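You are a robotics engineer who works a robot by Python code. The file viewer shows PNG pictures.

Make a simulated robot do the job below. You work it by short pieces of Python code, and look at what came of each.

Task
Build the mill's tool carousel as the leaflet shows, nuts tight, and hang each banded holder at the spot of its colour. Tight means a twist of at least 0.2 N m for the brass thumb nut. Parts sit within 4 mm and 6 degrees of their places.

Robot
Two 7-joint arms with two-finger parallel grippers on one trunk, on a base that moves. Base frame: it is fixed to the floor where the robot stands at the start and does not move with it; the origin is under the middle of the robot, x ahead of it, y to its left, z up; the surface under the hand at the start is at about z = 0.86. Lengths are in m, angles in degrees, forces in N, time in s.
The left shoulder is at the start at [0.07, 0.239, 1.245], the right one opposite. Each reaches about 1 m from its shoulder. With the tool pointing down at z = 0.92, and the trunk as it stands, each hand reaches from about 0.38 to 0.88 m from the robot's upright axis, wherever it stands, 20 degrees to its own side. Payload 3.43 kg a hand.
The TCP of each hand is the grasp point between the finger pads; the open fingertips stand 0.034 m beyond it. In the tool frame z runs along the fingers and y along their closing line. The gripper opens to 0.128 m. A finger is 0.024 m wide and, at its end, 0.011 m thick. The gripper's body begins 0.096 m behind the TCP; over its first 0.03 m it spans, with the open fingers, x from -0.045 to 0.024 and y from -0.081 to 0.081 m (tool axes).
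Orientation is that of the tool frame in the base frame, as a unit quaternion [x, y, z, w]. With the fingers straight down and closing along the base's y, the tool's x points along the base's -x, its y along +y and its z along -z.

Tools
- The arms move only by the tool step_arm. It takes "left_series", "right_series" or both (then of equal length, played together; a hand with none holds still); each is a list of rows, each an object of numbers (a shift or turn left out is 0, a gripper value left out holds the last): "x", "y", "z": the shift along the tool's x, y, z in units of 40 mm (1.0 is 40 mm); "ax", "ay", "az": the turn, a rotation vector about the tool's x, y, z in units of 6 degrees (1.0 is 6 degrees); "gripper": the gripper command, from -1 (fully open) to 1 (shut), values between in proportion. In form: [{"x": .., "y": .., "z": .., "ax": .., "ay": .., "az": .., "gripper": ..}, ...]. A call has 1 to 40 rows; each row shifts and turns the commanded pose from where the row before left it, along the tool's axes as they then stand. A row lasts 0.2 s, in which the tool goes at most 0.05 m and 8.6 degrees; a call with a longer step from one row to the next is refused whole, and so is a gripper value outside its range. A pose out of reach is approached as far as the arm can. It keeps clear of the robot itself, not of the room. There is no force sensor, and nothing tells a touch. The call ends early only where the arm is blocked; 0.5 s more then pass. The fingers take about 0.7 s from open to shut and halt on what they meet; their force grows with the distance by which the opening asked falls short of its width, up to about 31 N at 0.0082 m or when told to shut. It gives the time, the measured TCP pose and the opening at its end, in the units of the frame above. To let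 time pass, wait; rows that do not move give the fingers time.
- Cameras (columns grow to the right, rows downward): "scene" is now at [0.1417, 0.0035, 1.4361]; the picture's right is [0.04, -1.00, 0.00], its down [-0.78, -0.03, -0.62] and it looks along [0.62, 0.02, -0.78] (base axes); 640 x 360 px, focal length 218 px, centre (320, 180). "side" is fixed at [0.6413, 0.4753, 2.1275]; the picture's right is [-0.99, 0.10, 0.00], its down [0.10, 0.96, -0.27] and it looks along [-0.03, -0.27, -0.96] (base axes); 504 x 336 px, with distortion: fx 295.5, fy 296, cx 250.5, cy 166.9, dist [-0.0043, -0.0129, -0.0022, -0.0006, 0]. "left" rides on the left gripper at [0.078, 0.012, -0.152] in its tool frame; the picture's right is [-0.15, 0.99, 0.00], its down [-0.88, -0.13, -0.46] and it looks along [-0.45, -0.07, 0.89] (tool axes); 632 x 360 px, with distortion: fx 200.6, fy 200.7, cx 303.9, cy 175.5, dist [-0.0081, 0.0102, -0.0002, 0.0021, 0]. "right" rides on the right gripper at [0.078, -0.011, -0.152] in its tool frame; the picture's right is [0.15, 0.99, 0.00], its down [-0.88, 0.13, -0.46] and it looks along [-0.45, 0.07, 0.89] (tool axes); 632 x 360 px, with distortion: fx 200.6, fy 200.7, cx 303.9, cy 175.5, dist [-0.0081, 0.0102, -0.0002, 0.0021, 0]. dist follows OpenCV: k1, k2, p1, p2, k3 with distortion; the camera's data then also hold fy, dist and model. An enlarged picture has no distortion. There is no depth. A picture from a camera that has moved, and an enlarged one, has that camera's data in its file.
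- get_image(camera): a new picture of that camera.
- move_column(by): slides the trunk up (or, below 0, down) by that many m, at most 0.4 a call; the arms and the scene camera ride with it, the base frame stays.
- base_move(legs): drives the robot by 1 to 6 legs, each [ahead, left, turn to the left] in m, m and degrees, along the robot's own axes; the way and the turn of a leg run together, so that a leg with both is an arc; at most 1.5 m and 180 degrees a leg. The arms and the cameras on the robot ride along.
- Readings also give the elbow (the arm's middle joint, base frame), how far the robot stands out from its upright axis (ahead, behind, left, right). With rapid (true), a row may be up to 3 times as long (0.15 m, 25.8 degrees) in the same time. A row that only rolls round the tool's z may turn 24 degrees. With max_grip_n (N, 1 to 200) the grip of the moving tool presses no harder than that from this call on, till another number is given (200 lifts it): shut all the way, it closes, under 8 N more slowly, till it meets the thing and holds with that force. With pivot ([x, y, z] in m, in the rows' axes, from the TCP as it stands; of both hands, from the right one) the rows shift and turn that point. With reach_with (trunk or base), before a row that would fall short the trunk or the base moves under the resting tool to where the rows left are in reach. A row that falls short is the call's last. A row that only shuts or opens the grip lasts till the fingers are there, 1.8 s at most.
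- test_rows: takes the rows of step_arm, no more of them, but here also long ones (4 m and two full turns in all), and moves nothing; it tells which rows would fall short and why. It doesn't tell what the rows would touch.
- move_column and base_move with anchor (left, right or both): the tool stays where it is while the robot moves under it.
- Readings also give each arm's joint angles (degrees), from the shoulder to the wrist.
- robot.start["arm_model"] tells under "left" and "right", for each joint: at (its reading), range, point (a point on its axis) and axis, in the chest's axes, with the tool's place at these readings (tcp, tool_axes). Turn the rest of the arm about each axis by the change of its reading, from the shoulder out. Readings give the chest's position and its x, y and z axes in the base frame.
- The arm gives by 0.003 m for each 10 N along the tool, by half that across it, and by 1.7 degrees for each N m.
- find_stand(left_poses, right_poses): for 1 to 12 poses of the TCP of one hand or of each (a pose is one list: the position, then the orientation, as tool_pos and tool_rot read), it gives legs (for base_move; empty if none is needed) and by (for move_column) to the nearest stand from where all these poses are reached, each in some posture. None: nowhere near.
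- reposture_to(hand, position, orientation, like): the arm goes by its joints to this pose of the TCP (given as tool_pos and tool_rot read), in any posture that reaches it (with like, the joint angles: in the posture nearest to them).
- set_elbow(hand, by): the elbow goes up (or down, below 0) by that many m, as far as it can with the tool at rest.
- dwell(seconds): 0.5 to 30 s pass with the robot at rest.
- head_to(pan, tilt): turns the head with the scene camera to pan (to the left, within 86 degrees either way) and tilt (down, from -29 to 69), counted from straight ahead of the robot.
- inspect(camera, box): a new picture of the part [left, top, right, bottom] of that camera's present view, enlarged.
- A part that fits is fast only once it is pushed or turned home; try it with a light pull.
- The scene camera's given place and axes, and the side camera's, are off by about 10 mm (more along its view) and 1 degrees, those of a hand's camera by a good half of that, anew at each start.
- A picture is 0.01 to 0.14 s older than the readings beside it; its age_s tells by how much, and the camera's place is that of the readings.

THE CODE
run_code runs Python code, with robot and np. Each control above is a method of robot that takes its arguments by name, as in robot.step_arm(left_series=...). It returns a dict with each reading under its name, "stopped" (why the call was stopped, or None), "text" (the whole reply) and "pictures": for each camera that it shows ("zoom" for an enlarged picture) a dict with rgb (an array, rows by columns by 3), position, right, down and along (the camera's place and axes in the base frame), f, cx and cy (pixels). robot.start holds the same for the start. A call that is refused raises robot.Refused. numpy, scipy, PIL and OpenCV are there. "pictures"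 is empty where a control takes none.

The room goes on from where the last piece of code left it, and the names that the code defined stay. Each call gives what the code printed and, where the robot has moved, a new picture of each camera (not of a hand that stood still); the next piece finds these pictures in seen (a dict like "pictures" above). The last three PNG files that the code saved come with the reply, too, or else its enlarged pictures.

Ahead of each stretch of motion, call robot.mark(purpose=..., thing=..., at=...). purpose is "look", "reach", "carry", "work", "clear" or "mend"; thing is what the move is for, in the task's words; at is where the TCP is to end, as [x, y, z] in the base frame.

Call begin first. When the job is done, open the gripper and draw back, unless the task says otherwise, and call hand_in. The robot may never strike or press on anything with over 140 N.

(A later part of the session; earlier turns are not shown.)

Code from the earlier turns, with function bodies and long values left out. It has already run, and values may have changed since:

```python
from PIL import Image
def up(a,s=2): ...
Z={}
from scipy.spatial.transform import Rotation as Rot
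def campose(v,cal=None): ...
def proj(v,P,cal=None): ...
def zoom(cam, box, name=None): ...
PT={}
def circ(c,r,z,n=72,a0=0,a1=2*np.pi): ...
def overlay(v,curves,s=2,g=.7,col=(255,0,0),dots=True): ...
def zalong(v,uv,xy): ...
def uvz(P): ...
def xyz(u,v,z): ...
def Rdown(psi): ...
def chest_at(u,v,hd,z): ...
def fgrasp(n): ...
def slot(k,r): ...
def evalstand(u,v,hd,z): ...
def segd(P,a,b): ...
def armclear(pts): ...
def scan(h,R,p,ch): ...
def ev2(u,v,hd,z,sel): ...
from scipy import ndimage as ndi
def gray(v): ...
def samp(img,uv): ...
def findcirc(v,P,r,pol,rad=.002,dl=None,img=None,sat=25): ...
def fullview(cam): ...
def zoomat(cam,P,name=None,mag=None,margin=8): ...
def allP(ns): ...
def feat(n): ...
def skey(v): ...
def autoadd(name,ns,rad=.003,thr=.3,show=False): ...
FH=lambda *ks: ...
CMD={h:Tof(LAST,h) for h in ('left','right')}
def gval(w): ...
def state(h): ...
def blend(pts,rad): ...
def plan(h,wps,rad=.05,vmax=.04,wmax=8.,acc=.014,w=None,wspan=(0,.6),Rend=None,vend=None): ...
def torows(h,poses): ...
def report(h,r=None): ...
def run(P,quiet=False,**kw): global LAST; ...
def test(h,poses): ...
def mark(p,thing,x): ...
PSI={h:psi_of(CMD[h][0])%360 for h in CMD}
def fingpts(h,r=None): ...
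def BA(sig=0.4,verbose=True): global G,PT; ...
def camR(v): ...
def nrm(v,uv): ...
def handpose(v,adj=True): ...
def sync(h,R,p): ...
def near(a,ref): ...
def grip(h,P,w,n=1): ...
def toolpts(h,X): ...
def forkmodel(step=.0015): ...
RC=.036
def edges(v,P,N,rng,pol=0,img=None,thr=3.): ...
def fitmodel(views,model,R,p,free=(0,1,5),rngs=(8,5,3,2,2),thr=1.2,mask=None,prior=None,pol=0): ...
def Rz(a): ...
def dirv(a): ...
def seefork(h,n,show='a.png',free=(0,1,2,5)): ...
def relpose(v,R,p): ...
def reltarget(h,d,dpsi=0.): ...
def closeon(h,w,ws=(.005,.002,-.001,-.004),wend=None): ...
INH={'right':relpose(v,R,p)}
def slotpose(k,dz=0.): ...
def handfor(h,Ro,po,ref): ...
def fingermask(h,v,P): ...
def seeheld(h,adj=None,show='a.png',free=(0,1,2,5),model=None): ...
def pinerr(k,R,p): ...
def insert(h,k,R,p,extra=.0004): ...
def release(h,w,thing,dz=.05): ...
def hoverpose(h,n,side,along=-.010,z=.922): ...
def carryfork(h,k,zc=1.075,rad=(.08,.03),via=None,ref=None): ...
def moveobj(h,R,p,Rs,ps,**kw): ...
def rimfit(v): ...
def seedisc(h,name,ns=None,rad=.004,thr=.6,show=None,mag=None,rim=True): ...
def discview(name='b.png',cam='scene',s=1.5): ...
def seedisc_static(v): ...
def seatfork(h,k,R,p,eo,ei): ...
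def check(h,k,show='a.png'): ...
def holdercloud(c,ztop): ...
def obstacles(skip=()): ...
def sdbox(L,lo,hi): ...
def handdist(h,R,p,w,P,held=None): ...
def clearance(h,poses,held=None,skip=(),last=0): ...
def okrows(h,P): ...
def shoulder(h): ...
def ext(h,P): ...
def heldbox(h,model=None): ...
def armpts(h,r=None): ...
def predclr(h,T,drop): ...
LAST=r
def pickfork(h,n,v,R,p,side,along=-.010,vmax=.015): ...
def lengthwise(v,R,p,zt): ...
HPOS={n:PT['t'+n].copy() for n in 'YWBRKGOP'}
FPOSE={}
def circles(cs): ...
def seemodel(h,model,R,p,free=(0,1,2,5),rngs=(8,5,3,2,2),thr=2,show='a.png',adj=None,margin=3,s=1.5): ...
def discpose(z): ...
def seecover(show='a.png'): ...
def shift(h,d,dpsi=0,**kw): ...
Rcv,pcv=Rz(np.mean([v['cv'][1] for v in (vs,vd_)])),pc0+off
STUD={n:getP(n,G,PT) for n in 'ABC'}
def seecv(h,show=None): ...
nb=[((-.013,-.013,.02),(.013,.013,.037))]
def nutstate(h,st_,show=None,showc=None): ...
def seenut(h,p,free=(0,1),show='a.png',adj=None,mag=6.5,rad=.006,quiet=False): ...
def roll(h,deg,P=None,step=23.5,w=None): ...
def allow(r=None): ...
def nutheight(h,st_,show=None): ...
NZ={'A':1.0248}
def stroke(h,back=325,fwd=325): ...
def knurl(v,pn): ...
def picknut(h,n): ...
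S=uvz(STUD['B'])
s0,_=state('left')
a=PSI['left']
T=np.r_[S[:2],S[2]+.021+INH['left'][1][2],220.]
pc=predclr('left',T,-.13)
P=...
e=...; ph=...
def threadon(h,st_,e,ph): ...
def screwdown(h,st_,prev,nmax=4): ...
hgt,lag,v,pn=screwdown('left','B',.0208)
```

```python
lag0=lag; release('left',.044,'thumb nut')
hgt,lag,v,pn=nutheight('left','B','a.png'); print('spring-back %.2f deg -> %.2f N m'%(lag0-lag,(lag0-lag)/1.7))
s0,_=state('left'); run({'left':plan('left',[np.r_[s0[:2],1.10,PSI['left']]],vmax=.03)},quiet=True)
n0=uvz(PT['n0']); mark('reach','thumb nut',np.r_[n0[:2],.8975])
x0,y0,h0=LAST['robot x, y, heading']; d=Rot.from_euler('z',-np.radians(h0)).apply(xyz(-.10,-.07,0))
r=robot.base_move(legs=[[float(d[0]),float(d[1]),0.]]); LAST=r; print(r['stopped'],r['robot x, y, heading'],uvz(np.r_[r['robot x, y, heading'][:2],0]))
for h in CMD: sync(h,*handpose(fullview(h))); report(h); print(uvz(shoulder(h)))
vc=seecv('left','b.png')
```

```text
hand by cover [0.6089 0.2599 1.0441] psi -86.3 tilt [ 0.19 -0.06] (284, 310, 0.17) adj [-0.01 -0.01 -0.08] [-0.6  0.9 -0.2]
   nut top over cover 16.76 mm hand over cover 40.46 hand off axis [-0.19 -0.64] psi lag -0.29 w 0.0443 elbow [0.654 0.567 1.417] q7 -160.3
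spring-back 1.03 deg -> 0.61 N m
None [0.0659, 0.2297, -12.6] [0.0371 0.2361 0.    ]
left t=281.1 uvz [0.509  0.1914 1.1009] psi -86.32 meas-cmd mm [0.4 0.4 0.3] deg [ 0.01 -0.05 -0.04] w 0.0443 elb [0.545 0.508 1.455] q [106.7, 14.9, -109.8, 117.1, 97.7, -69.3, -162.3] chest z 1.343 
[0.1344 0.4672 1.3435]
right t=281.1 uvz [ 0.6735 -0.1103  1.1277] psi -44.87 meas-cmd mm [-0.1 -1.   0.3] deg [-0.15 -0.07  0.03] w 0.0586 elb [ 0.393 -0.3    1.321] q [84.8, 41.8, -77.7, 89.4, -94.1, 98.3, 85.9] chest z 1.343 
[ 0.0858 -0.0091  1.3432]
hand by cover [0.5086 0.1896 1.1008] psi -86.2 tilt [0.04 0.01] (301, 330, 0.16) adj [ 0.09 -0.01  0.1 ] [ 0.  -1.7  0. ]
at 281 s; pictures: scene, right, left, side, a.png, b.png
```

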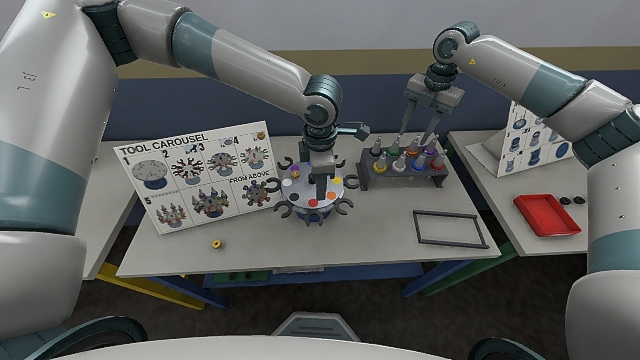

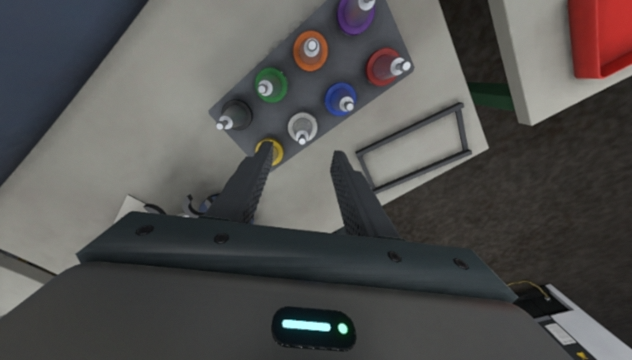

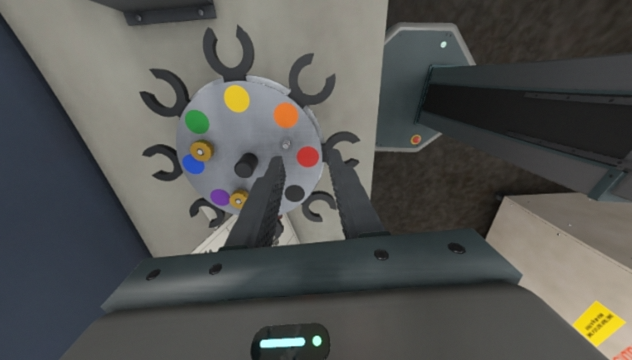

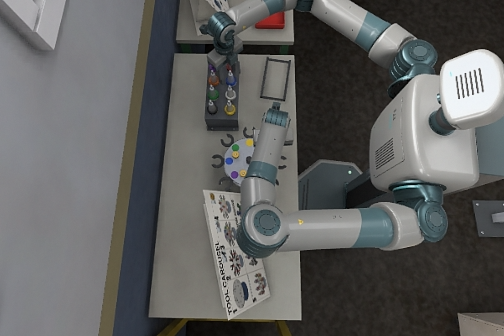

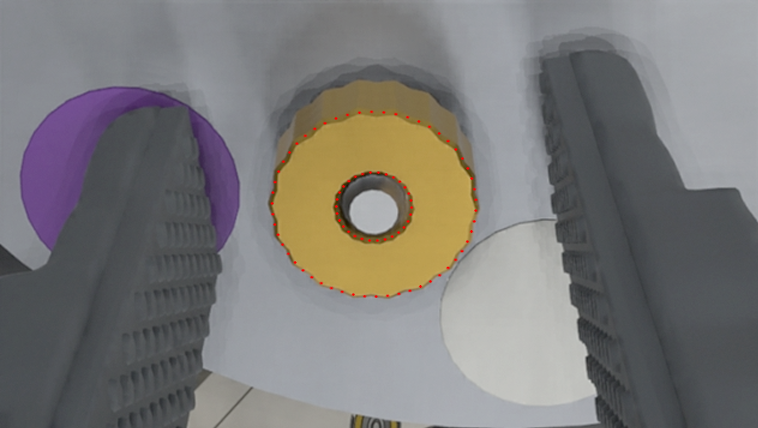

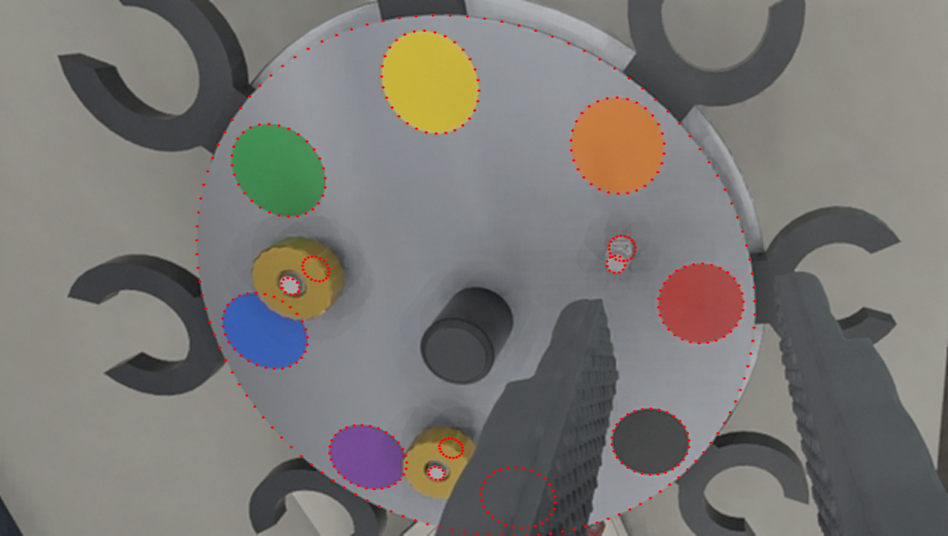

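```python
T=np.r_[n0[:2],.935,70.]
P=plan('left',[(.495,.44,1.09,35),(T[0]+.005,T[1]-.005,.98,T[3]),T],rad=[.1,.03],vend=.008,wmax=8.3)
print(ext('left',P).round(3))
if okrows('left',P) and clearance('left',P)>.015:
    r=run({'left':P}); ok=picknut('left','n0'); print(ok)
```

```text
[0.462 0.456 0.447 0.438 0.428 0.419 0.411 0.403 0.396 0.389 0.383 0.377 0.372 0.367 0.362 0.358 0.354 0.35  0.347 0.347 0.351 0.357 0.361 0.363]
clearance {'studs': (0.045, 0)} of 24
left t=287.1 uvz [0.4479 0.5183 0.9349] psi 70.17 meas-cmd mm [-1.9 -2.4 -0.1] deg [-0.21  0.27  0.17] w 0.0443 elb [0.375 0.817 1.312] q [88.0, 64.3, -122.8, 135.8, 63.0, -67.1, -26.8] chest z 1.3423 
nut [0.4499 0.5201 0.876 ] in tool mm [ 3.    0.77 58.97] 2.56
left t=288.6 uvz [0.4503 0.5214 0.899 ] psi 70.27 meas-cmd mm [0.4 1.3 1.5] deg [ 0.38 -0.29  0.06] w 0.0443 elb [0.386 0.812 1.298] q [83.2, 62.5, -123.5, 132.3, 58.1, -64.6, -25.6] chest z 1.3423 
nut [0.4502 0.5196 0.876 ] in tool mm [-0.09 -1.09 22.78] 2.61
left t=289.7 uvz [0.4502 0.5213 0.8991] psi 70.17 meas-cmd mm [0.2 1.2 1.6] deg [ 0.32 -0.04 -0.04] w 0.0243 elb [0.386 0.812 1.298] q [83.2, 62.5, -123.5, 132.2, 58.4, -64.5, -25.9] chest z 1.3423 
nut [0.4511 0.5214 0.876 ] in tool mm [ 0.81  0.   21.64] 2.62
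True
at 290 s; pictures: scene, left, side, a.png
```

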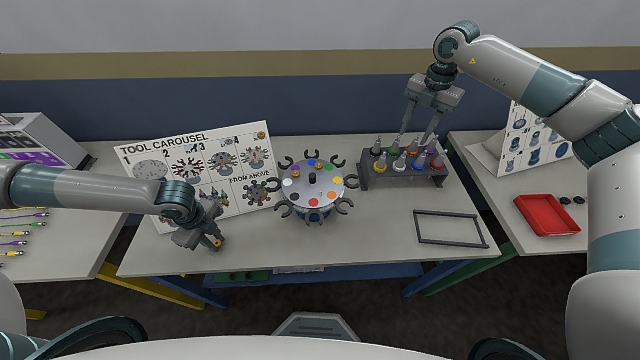

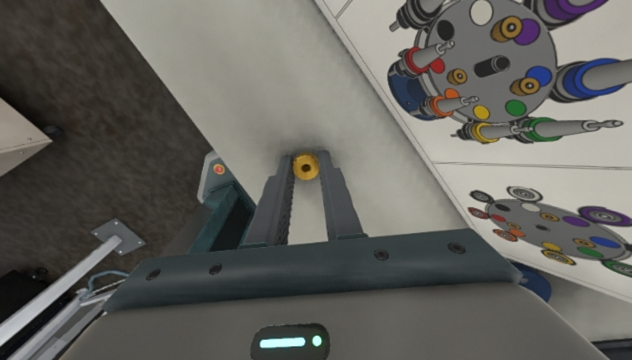

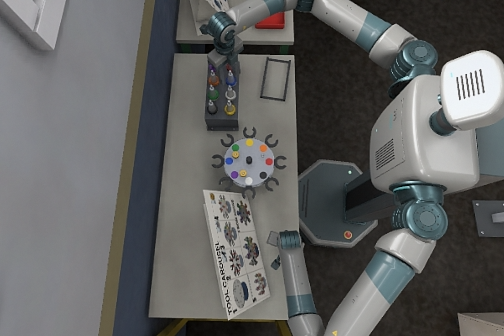

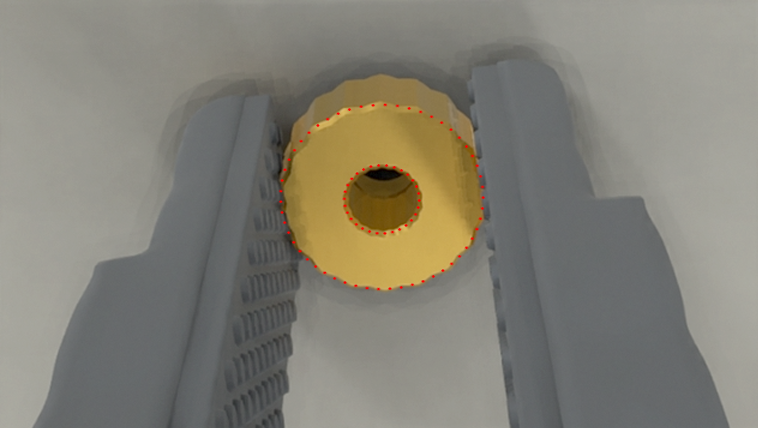

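```python
INH['left']=(np.eye(3),np.array([.00055,0,.0222]))
S=uvz(STUD['C']); s0,_=state('left'); a=PSI['left']; T=np.r_[S[:2],S[2]+.021+INH['left'][1][2],236.]
pc=predclr('left',T,-.12); print(pc); T[3]+=160-pc[2][6]; print(T)
T[:2]-=uvz(Rdown(T[3])@INH['left'][1])[:2]
P=plan('left',[(s0[0]+.004,s0[1],.96,a),(.495,.45,1.10,a+55),(T[0],T[1],1.105,T[3]),T],rad=[.03,.1,.03],vmax=.036,wmax=8.3,vend=.008)
if okrows('left',P) and clearance('left',P,held=nb,last=4)>.012:
    mark('carry','thumb nut',T-[0,0,.016,0]); r=run({'left':P}); print(allow())
    e,ph,vc=nutstate('left','C')
    if np.linalg.norm(e[:2])>.002:
        run({'left':shift('left',[e[0]*.85,e[1]*.85,e[2]+.019])},quiet=True); e,ph,vc=nutstate('left','C')
    if np.linalg.norm(e[:2])<.002 and threadon('left','C',e,ph):
        r=run({'left':roll('left',min(322,LAST['left_joint angles'][6]+162))}); print(allow()); hgt,lag,v,pn=nutheight('left','C','a.png')
```

```text
(np.float64(0.243), array([0.555, 0.502, 1.417]), array([ 102.,   14., -111.,  111.,   95.,  -69.,  156.]), np.float64(0.0))
[  0.5335   0.185    1.065  240.    ]
clearance {} of 26
left t=296.3 uvz [0.5333 0.1863 1.0649] psi -119.84 meas-cmd mm [-0.5  0.8 -0.1] deg [ 0.44 -0.26  0.16] w 0.0243 elb [0.556 0.51  1.384] q [96.8, 16.1, -104.7, 112.3, 90.9, -76.1, 161.3] chest z 1.3456 
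["left joints allow a turn about the tool's z of: [330.0, -10.0]"]
hand by cover [0.5334 0.186  1.0652] psi -119.9 tilt [0.27 0.41] (230, 275, 0.21) adj [ 0.06 -0.03  0.02] [-0.1 -0.2  0.6]
nut [0.5333 0.1859 1.043 ] in tool mm [ 0.33  0.04 22.2 ] 2.57
   to stud mm [  0.17  -0.84 -21.15] hand-cmd [-0.35  0.47  0.15]
hand by cover [0.5335 0.1849 1.0559] psi -120.0 tilt [0.27 0.34] (218, 262, 0.21) adj [ 0.07 -0.09 -0.03] [-0.9  0.2 -0.9]
nut [0.5335 0.1847 1.0337] in tool mm [ 0.41 -0.02 22.2 ] 2.55
   to stud mm [  0.04   0.38 -11.83] hand-cmd [-0.38  0.09 -0.52]
give -0.7
hand by cover [0.5332 0.1848 1.0483] psi -120.1 tilt [0.3  0.22] (218, 263, 0.2) adj [ 0.01 -0.06 -0.1 ] [-0.2  0.5 -0.2]
   nut top over cover 20.70 mm hand over cover 44.68 hand off axis [-0.32 -0.2 ] psi lag -0.07 w 0.0243 elbow [0.556 0.511 1.375] q7 161.2
left t=302.5 uvz [0.5319 0.184  1.0471] psi -82.27 meas-cmd mm [-2.  -0.9  2.1] deg [ 0.13 -0.39 -0.27] w 0.0243 elb [0.56  0.51  1.381] q [96.8, 15.5, -106.9, 112.0, 90.0, -73.7, -160.9] chest z 1.3392 
["left joints allow a turn about the tool's z of: [10.0, -330.0]"]
hand by cover [0.5332 0.1849 1.047 ] psi -82.2 tilt [0.35 0.12] (279, 301, 0.17) adj [ 0.06 -0.07 -0.03] [ 0.5 -0.2  0.1]
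   nut top over cover 19.93 mm hand over cover 43.32 hand off axis [-0.32 -0.12] psi lag -0.23 w 0.0243 elbow [0.56  0.51  1.381] q7 -160.9
at 302 s; pictures: scene, left, side, b.png, a.png
```

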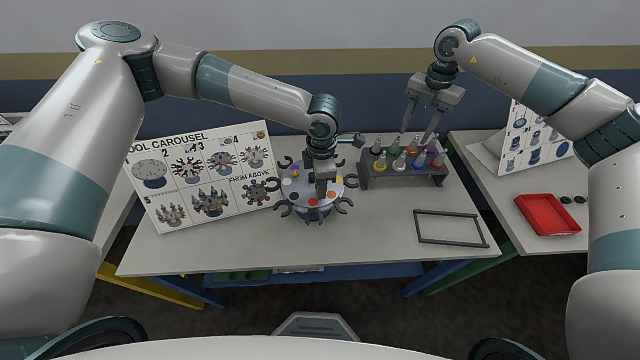

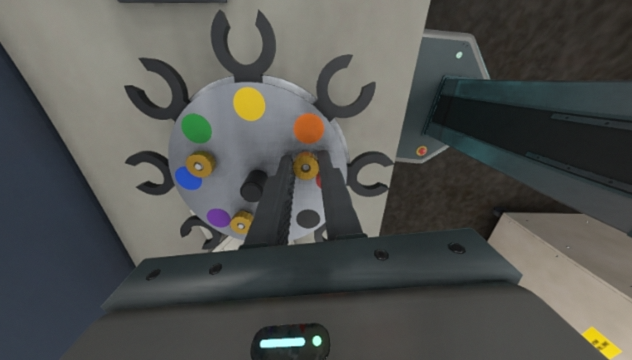

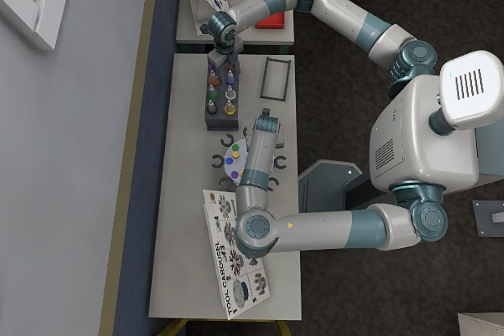

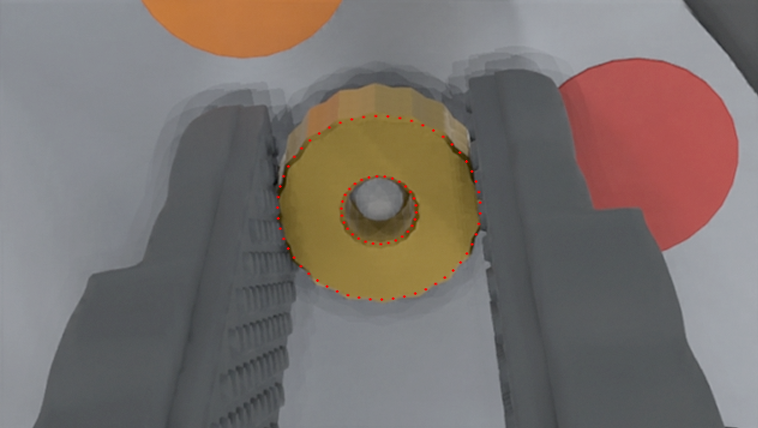

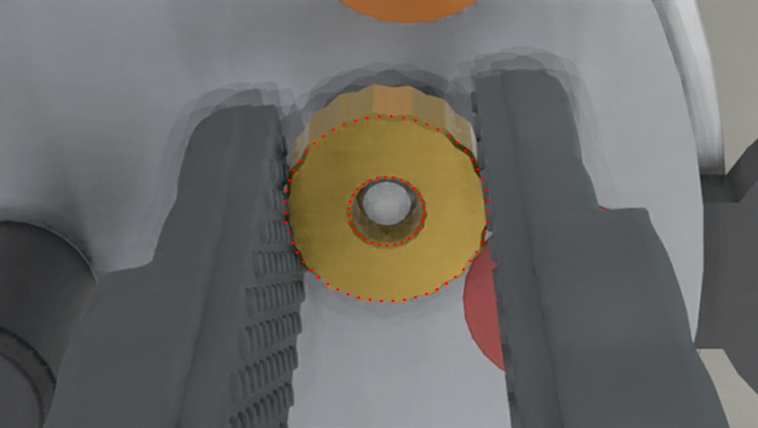

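```python
hgt,lag,v,pn=screwdown('left','C',hgt)
```

```text
hand by cover [0.5332 0.1854 1.0435] psi -81.9 tilt [0.05 0.05] (275, 293, 0.17) adj [ 0.06 -0.01  0.12] [-0.   0.9 -0.1]
   nut top over cover 18.75 mm hand over cover 39.83 hand off axis [-0.26  0.36] psi lag 0.12 w 0.0243 elbow [0.556 0.51  1.377] q7 -160.6
   advance 1.18
hand by cover [0.5333 0.1849 1.0439] psi -82.2 tilt [0.05 0.21] (271, 292, 0.15) adj [-0.   -0.01 -0.11] [-0.6  0.1 -0.4]
   nut top over cover 17.73 mm hand over cover 40.22 hand off axis [-0.17 -0.09] psi lag -0.16 w 0.0243 elbow [0.557 0.51  1.376] q7 -160.9
   advance 1.02
hand by cover [0.5332 0.1852 1.0446] psi -82.0 tilt [0.22 0.21] (281, 294, 0.16) adj [ 0.05  0.01 -0.07] [-0.2  0.4 -0.4]
   nut top over cover 16.54 mm hand over cover 40.98 hand off axis [-0.29  0.21] psi lag -0.03 w 0.0243 elbow [0.558 0.511 1.372] q7 -160.7
   advance 1.20
hand by cover [0.5333 0.1846 1.0459] psi -81.7 tilt [0.18 0.13] (280, 293, 0.17) adj [0.09 0.01 0.  ] [-0.5  1.2  0.2]
   nut top over cover 16.22 mm hand over cover 42.22 hand off axis [-0.16 -0.47] psi lag 0.26 w 0.0245 elbow [0.558 0.511 1.372] q7 -160.6
   advance 0.32
at 336 s; pictures: scene, side, a.png
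```

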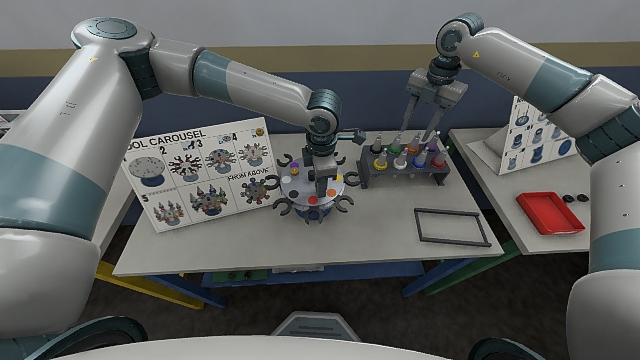

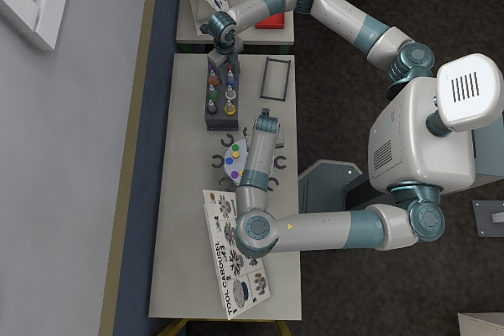

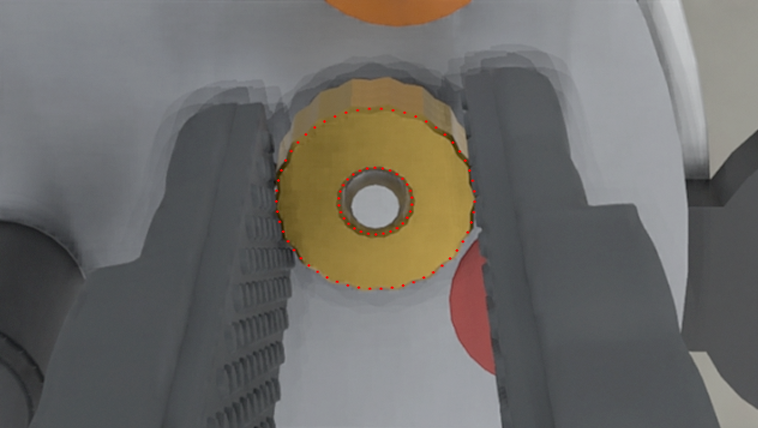

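```python
print(knurl(v,pn),LAST['chest position']); lag0=lag; release('left',.044,'thumb nut')
hgt,lag,v,pn=nutheight('left','C','a.png'); print('spring-back %.2f deg -> %.2f N m'%(lag0-lag,(lag0-lag)/1.7)); print(knurl(v,pn)); report('right')
```

```text
[(16, np.float64(2.32), np.float64(-2.6)), (18, np.float64(2.64), np.float64(-3.5)), (20, np.float64(0.77), np.float64(-7.1))] [0.072, 0.2285, 1.3288]
hand by cover [0.5339 0.186  1.0447] psi -82.2 tilt [0.12 0.16] (272, 284, 0.16) adj [ 0.02  0.14 -0.01] [-0.3 -0.4 -0.5]
   nut top over cover 16.16 mm hand over cover 41.06 hand off axis [0.39 0.93] psi lag -0.18 w 0.0441 elbow [0.556 0.512 1.375] q7 -161.1
spring-back 0.44 deg -> 0.26 N m
[(16, np.float64(1.28), np.float64(-1.7)), (18, np.float64(2.37), np.float64(-4.1)), (20, np.float64(1.13), np.float64(-7.3))]
right t=336.8 uvz [ 0.6725 -0.1104  1.1294] psi -44.87 meas-cmd mm [-1.1 -1.1  2. ] deg [-0.04 -0.11  0.03] w 0.0586 elb [ 0.396 -0.305  1.311] q [85.9, 41.7, -77.3, 89.2, -93.3, 99.5, 86.0] chest z 1.3287
at 337 s; pictures: scene, left, side, a.png
```

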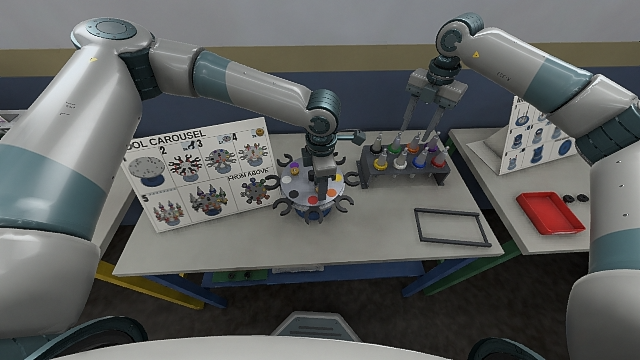

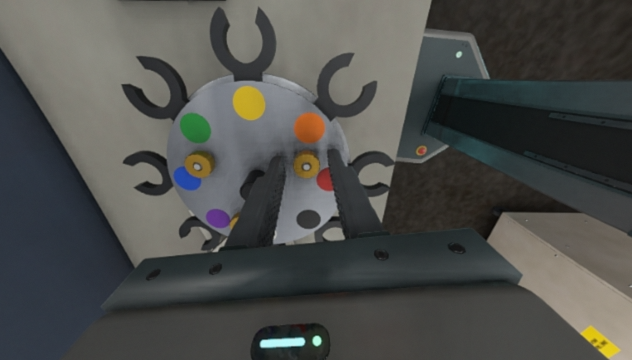

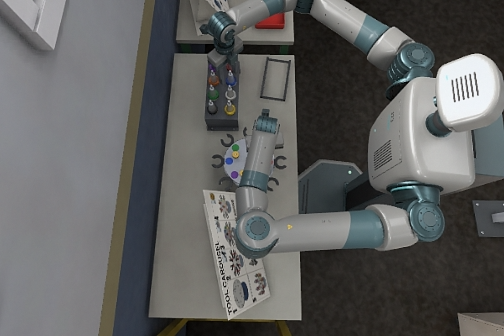

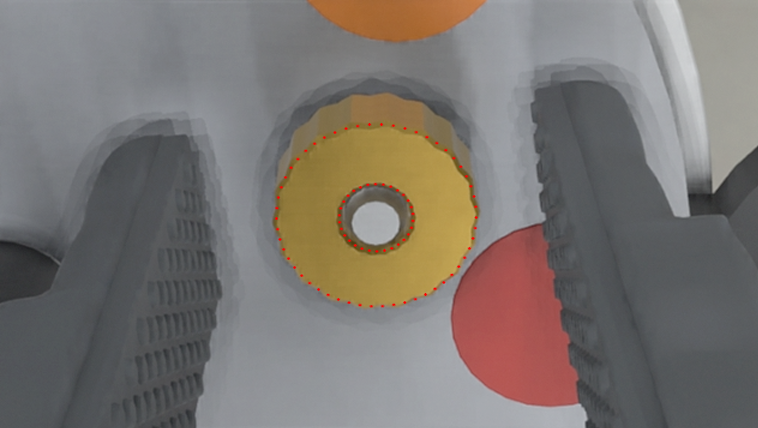

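```python
s0,_=state('left'); a=PSI['left']; T=np.r_[.48,.64,1.17,-35.]
P=plan('left',[(s0[0],s0[1],1.14,a),T],rad=[.06])
if okrows('left',P) and clearance('left',P,skip=('disc','studs'))>.02:
    mark('clear','thumb nut',T); run({'left':P})
c=HPOS['B']; v=zoomat('scene',np.array([HPOS['W']+[0,0,.005],HPOS['R']+[0,0,.005],HPOS['W']-[0,0,.16],HPOS['R']-[0,0,.16]]),'s_hold',margin=3)
cur=[]
for n in 'YWBR':
    c=HPOS[n]; cur+=[circ(c,.003,c[2],8),circ(c,.0085,c[2]-.02,16),circ(c,.022,c[2]-.07,36)]
Image.fromarray(overlay(v,cur,g=.55)).save('a.png')
v=zoomat('right',np.array([HPOS['W'],HPOS['W']-[0,0,.07]]),'r_hold',mag=4); Image.fromarray(overlay(v,cur,s=1.5)).save('b.png')
```

```text
clearance {} of 16
left t=341.3 uvz [0.4797 0.6419 1.171 ] psi -35.22 meas-cmd mm [-0.3  1.9  1. ] deg [ 0.25 -0.42 -0.22] w 0.0441 elb [0.243 0.881 1.363] q [115.2, 84.6, -103.6, 130.5, 98.7, -97.1, -163.3] chest z 1.338
at 341 s; pictures: scene, left, side, a.png, b.png
```

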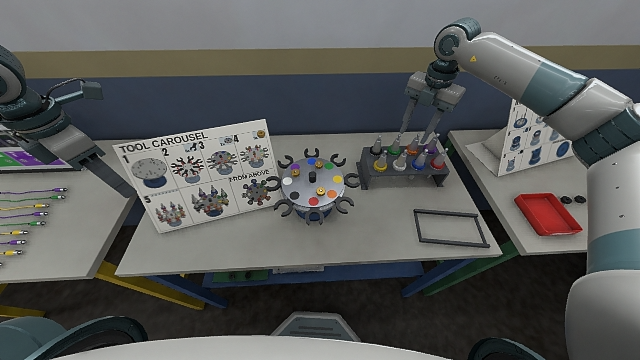

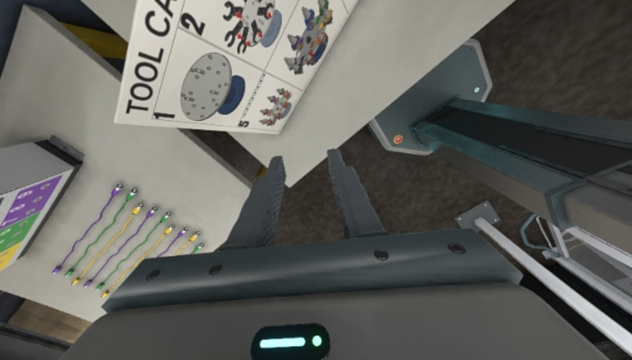

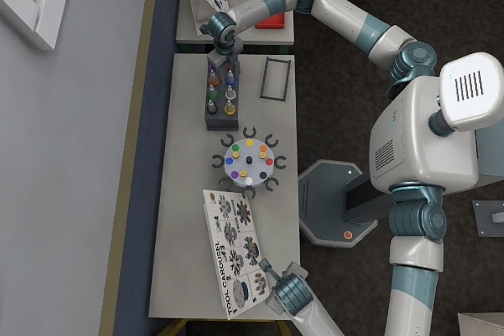

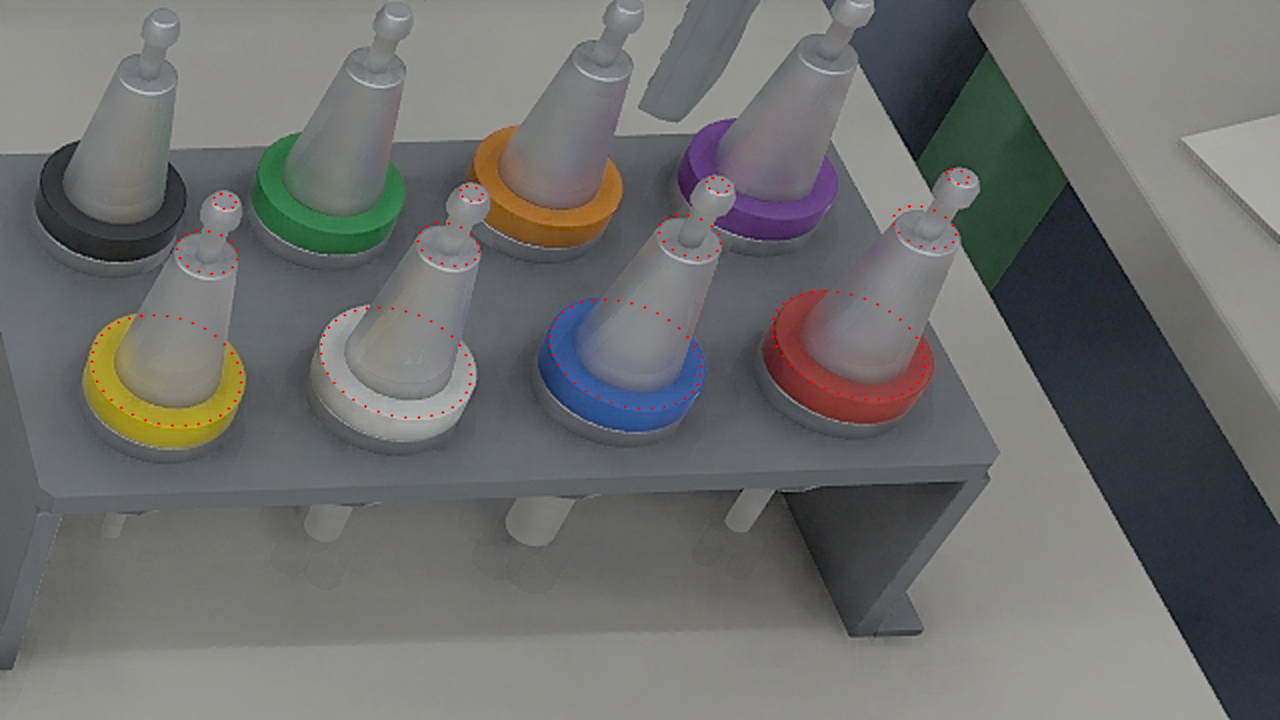

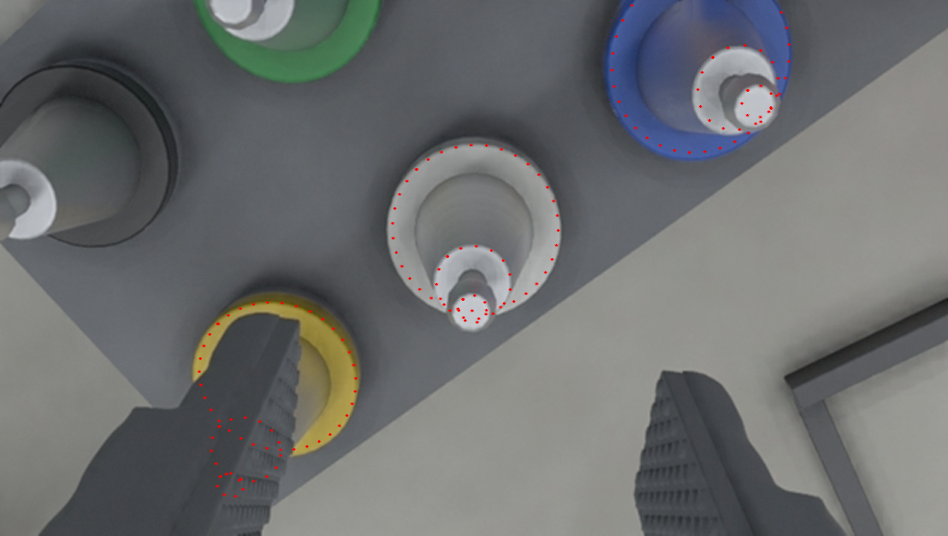

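```python
v=Z['s_hold']; cam=campose(v)[1]
def front(n,r_): c=HPOS[n]; d=(cam-c)[:2]; return c[:2]+r_*d/np.linalg.norm(d)
for z in (.0695,.079,.0855): print(z,[ (proj(v,np.r_[front('Y',.0235),HPOS['Y'][2]-z])*2).round()])
for n,uv,r_ in [('Y',(112,538),.003),('W',(320,541),.006),('B',(528,545),.008),('R',(734,531),.004)]: print(n,'tip below top',HPOS[n][2]-zalong(v,np.array(uv)/2,front(n,r_)))
cur=[]
for n in 'YWBRKGOP':
    c=HPOS[n]; cur+=[circ(c,.0032,c[2],8),circ(c,.0088,c[2]-.02,16),circ(c,.016,c[2]-.069,24),circ(c,.023,c[2]-.069,36),circ(c,.0235,c[2]-.079,36),circ(c,.0235,c[2]-.086,36)]
v2=zoomat('scene',np.array([HPOS['Y']-[0,0,.04],HPOS['W']-[0,0,.09]]),'tmp2',mag=12)
Image.fromarray(overlay(v2,cur,g=.55)).save('a.png')
zoom('scene',[160,188,240,226],'tmp'); Image.fromarray(up(Z['tmp']['rgb'])).save('b.png')
Image.fromarray(overlay(Z['s_rack'],cur,g=.55)).save('c.png')
```

```text
0.0695 [array([148., 424.])]
0.079 [array([140., 444.])]
0.0855 [array([135., 458.])]
Y tip below top 0.1475222896680699
W tip below top 0.1498214330017803
B tip below top 0.1538576522231746
R tip below top 0.15590758133479354
at 341 s; pictures: a.png, b.png, c.png
```

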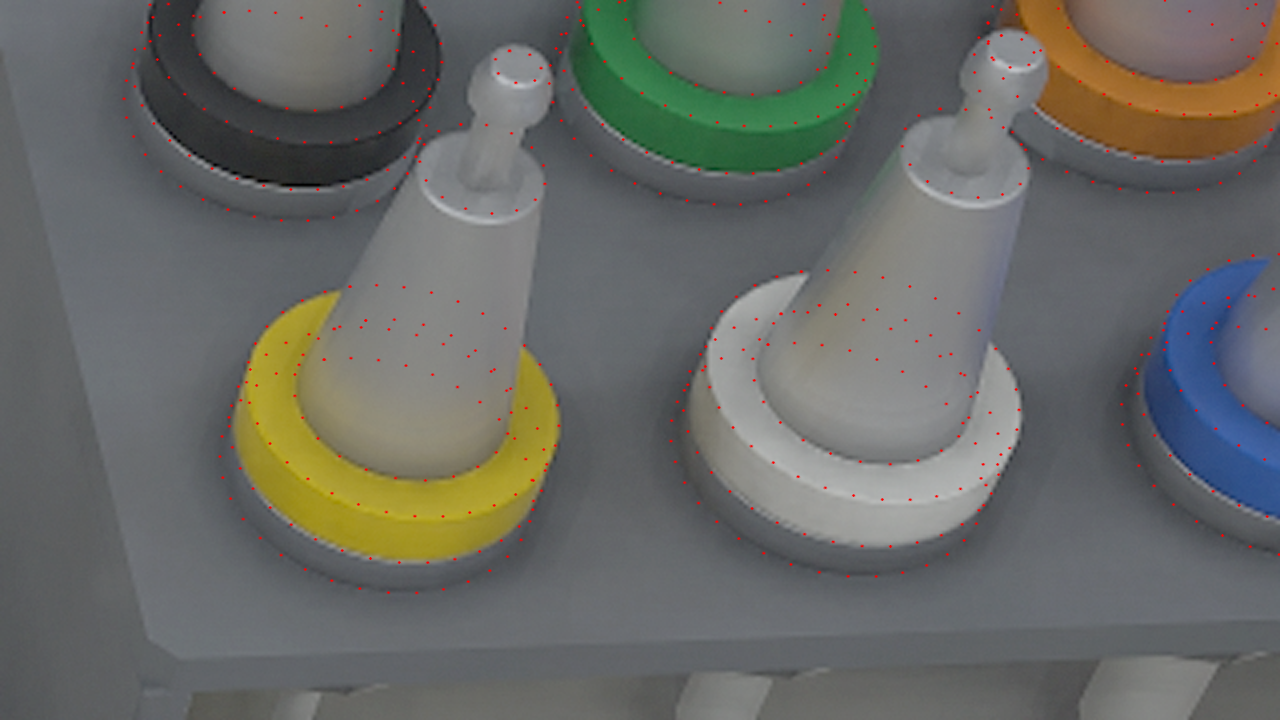

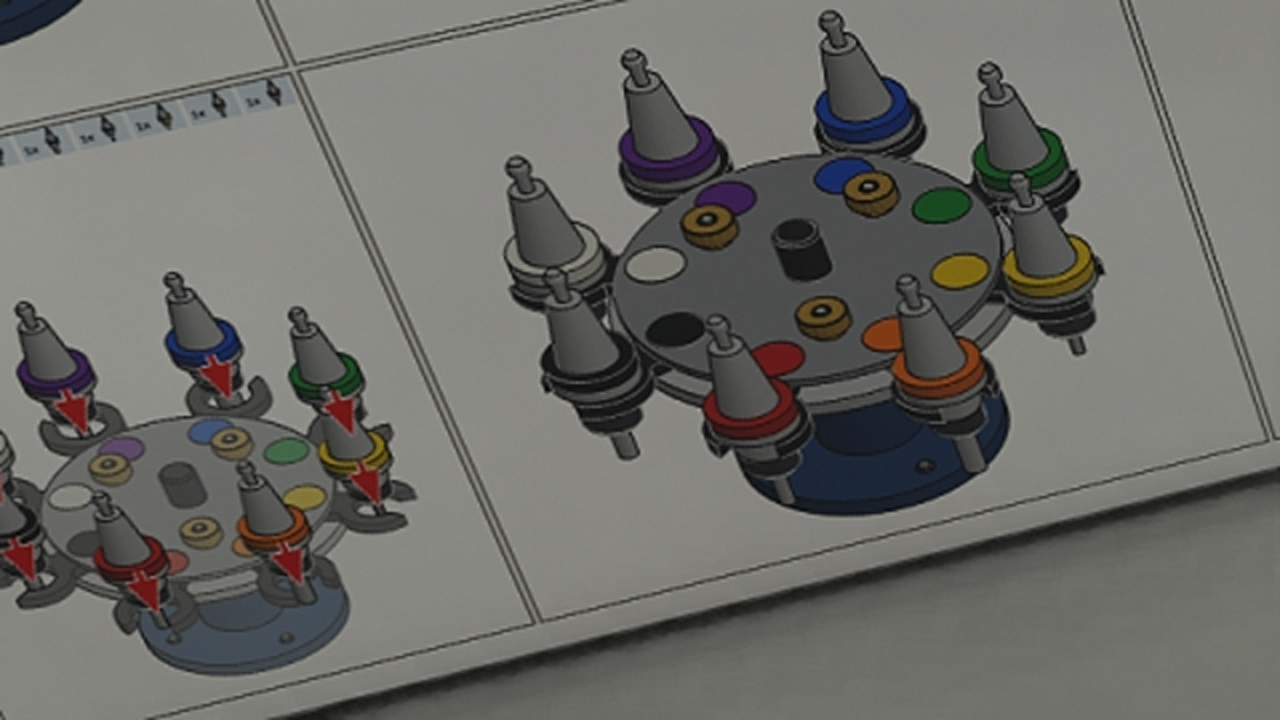

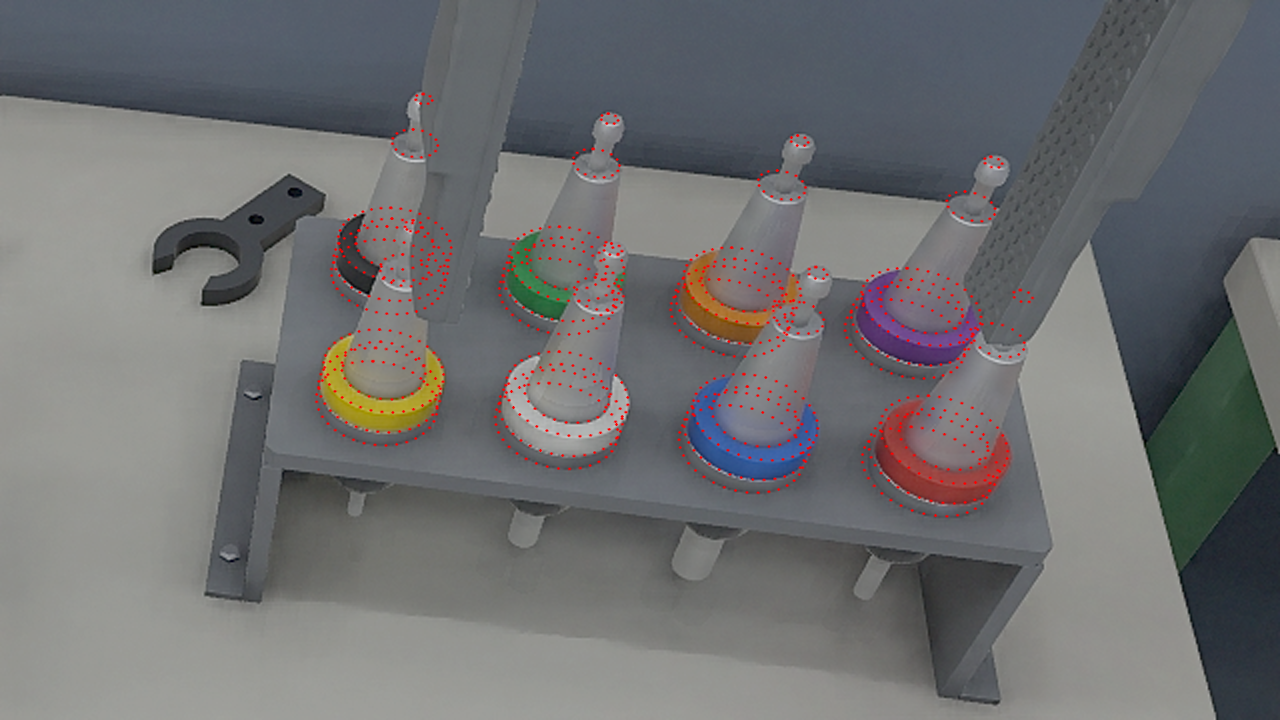

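```python
HM=circles([((0,0),.0227,60,0),((0,0),.016,40,0),((0,0),.0086,30,.049),((0,0),.0034,14,.069)])
def holdmask(h,R,p):
    def m(v,P):
        cam=campose(v)[1]; L=(P-p)@R; c=(cam-p)@R; ok=np.ones(len(P),bool)
        for t in np.linspace(.01,.6,60):
            Q=L+(c-L)*t; rr=np.linalg.norm(Q[:,:2],axis=1); z=Q[:,2]
            rad=np.where(z<.049,.016-.0072*z/.049,np.where(z<.0685,.005,0)); ok&=~((rr<rad-.0002)&(z>L[:,2]+.001))
        return ok&(fingermask(h,v,P) if v['cam']==h else True)
    return m
def seeholder(h,R,p,free=(0,1),adj=None,show='a.png',rngs=(12,8,5,3,2),prior=None):
    v=zoomat(h,HM[0]@R.T+p,'tmp',margin=6)
    if adj is not None: v['adj']=adj
    # coarse search first
    gm=ndi.gaussian_filter(np.minimum(np.sqrt(sum(np.square(g) for k in range(3) for g in np.gradient(ndi.gaussian_filter(v['rgb'][...,k].astype(np.float32),1.)))),8),2)
    m=holdmask(h,R,p); Q=HM[0]@R.T+p; Q=Q[m(v,Q)]; g=np.arange(-.006,.0061,.0003); D=np.array([[a,b,0] for a in g for b in g])
    p=p+D[samp(gm,proj(v,Q[None]+D[:,None])).mean(1).argmax()]
    R,p,q=fitmodel([v],HM,R,p,free=free,rngs=(5,3,2,2),mask=holdmask(h,R,p),thr=1.2,prior=prior); Rl,pl=relpose(v,R,p)
    print('holder',uvz(p).round(4),'lean deg',np.degrees(uvz(R[:,2])[:2]).round(2),'in tool mm',(pl*1e3).round(2),q)
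    if show: Q=HM[0]@R.T+p; Image.fromarray(overlay(v,[Q[holdmask(h,R,p)(v,Q)]],s=1.2)).save(show)
    return v,R,p
def bandpos(n): return HPOS[n]-[0,0,.069]
v,R,p=seeholder('right',np.eye(3),bandpos('W'),show='b.png'); sync('right',*handpose(v)); o=uvz(p); a=PSI['right']
T=np.r_[o[:2],o[2]+.023,a]
P=plan('right',[T+[0,0,.09,0],T],rad=.02,vmax=.03,vend=.006)
if okrows('right',P) and clearance('right',P,skip=('hW',))>.004:
    mark('reach','white banded holder',T); run({'right':P}); v,R,p=seeholder('right',R,p); seeholder('right',R,p,free=(0,1,2,3,4),show=None)
```

```text
holder [ 0.6735 -0.1068  0.967 ] lean deg [0. 0.] in tool mm [ -0.58  -0.47 162.74] (46, 112, 0.84)
clearance {'hY': (0.016, 8), 'hB': (0.017, 8), 'hK': (0.04, 8), 'hG': (0.022, 8)} of 9
right t=343.7 uvz [ 0.6727 -0.1084  0.99  ] psi -45.02 meas-cmd mm [-0.8 -1.5  0. ] deg [ 0.18 -0.18 -0.06] w 0.0586 elb [ 0.39  -0.296  1.253] q [73.1, 40.6, -80.7, 86.2, -102.7, 87.0, 84.0] chest z 1.3465 
holder [ 0.6745 -0.1081  0.967 ] lean deg [0. 0.] in tool mm [ 0.76  0.17 22.67] (54, 103, 0.69)
holder [ 0.6748 -0.1084  0.9681] lean deg [0.22 0.11] in tool mm [ 1.16  0.23 21.54] (71, 99, 0.37)
at 344 s; pictures: scene, right, side, b.png, a.png
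```

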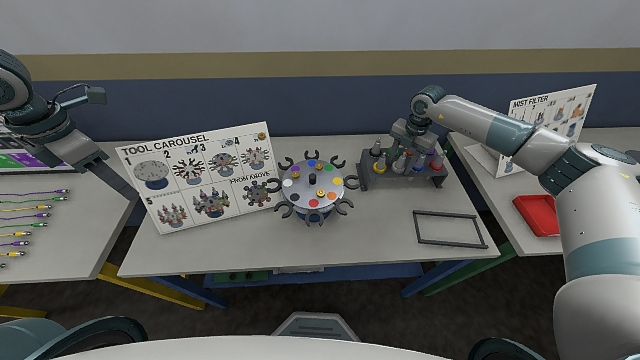

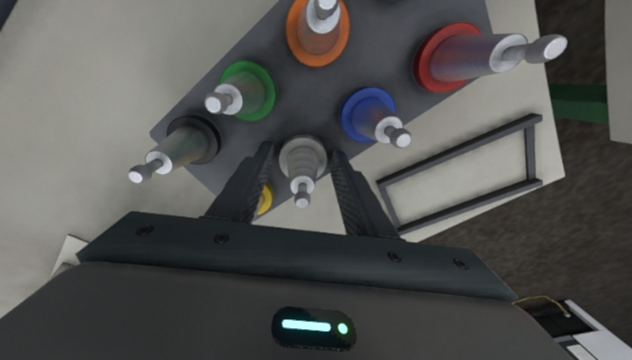

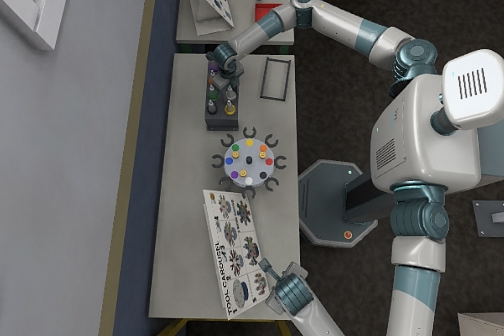

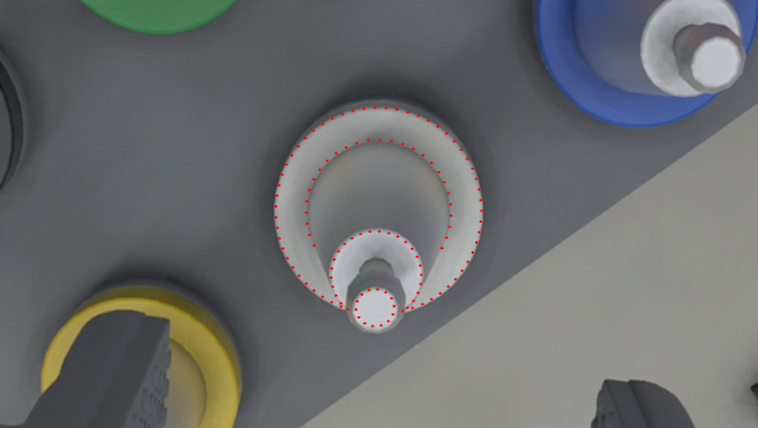

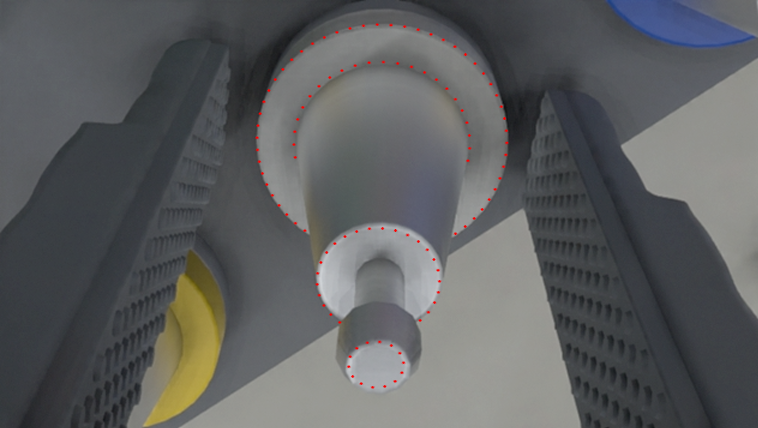

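```python
HM=circles([((0,0),.0227,60,0),((0,0),.0157,40,0),((0,0),.0088,30,.0485),((0,0),.0036,14,.069)])
SLOT=dict(B=0,P=1,W=2,K=3,R=4,O=5,Y=6,G=7); NAME=dict(B='blue',P='purple',W='white',K='black',R='red',O='orange',Y='yellow',G='green')
def ringc(k): R,p=FPOSE[k]; return p+RC*R[:,0]
def closeholder(h,R,p):
    r=run({h:closeon(h,.046,ws=(.007,.003,-.001))},quiet=True); print('width',r[h+'_gripper_width'])
    v,R,p=seeholder(h,R,p,free=(0,1,2,3,4),prior=(.005,.005,.001,.05,.05)); INH[h]=relpose(v,R,p); return .042<r[h+'_gripper_width']<.048
hb=[((-.023,-.023,-.046),(.023,.023,.039)),((-.016,-.016,.039),(.016,.016,.085)),((-.008,-.008,.085),(.008,.008,.116))]
def carryholder(h,n,psi,zc=1.17,zh=1.128,via=()):
    s0,_=state(h); a=PSI[h]; c=uvz(ringc(SLOT[n])); T=np.r_[c[:2]-uvz(Rdown(psi)@INH[h][1])[:2],zh,psi]
    P=plan(h,[(s0[0],s0[1],1.07,a),(s0[0],s0[1],zc,a)]+list(via)+[(T[0],T[1],zc,psi),T],rad=[.001,.045]+[.08]*len(via)+[.035],vmax=.036,wmax=8.3,acc=.010,vend=.008)
    return P,T
if closeholder('right',R,p):
    P,T=carryholder('right','W',-50.); print(predclr('right',T,-.05))
    if okrows('right',P) and clearance('right',P[3:],held=hb,skip=('hW',))>.008:
        mark('carry','white banded holder',np.r_[T[:2],1.038]); run({'right':P})
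        vc=seecv('right'); Rh,ph=handpose(vc); Rl,pl=INH['right']
        v,R,p=seeholder('right',Rh@Rl,ph+Rh@pl,free=(0,1,2,3,4),adj=vc['adj'],prior=(.005,.005,.001,.05,.05))
        print('to ring',uvz(ringc(2)-p)*1e3)
        vs=zoomat('scene',np.array([p+[0,0,.01],p-[0,0,.12]]),'tmp2',margin=6); Image.fromarray(overlay(vs,[circ(ringc(2),.0165,ringc(2)[2],24)],g=.6)).save('b.png')
```

```text
width 0.0457
holder [ 0.674  -0.1081  0.9667] lean deg [0.15 0.18] in tool mm [-0.4  -0.05 23.45] (63, 93, 0.32)
(np.float64(0.237), array([0.508, 0.012, 1.3  ]), array([ 83.,  -4., -78.,  85., -98., 102., 132.]), np.float64(0.0))
clearance {'hY': (0.018, 5), 'hB': (0.026, 0), 'hG': (0.031, 0), 'studs': (0.032, 13), 'disc': (0.014, 18)} of 19
right t=350.4 uvz [0.5861 0.3324 1.1263] psi -49.89 meas-cmd mm [-0.5 -1.8 -1.7] deg [-0.21  0.08  0.11] w 0.0457 elb [0.509 0.003 1.338] q [88.4, -2.6, -84.8, 87.4, -92.1, 95.1, 133.9] chest z 1.3449 
hand by cover [0.5857 0.3329 1.1265] psi -50.0 tilt [ 0.02 -0.18] (262, 292, 0.19) adj [-0.   -0.05 -0.  ] [ 0.1 -0.4 -0.5]
holder [0.586  0.3326 1.1041] lean deg [ 0.25 -0.14] in tool mm [ 0.37 -0.04 22.39] (79, 102, 0.22)
to ring [   0.389     1.9703 -105.4811]
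at 350 s; pictures: scene, right, side, a.png, b.png
```

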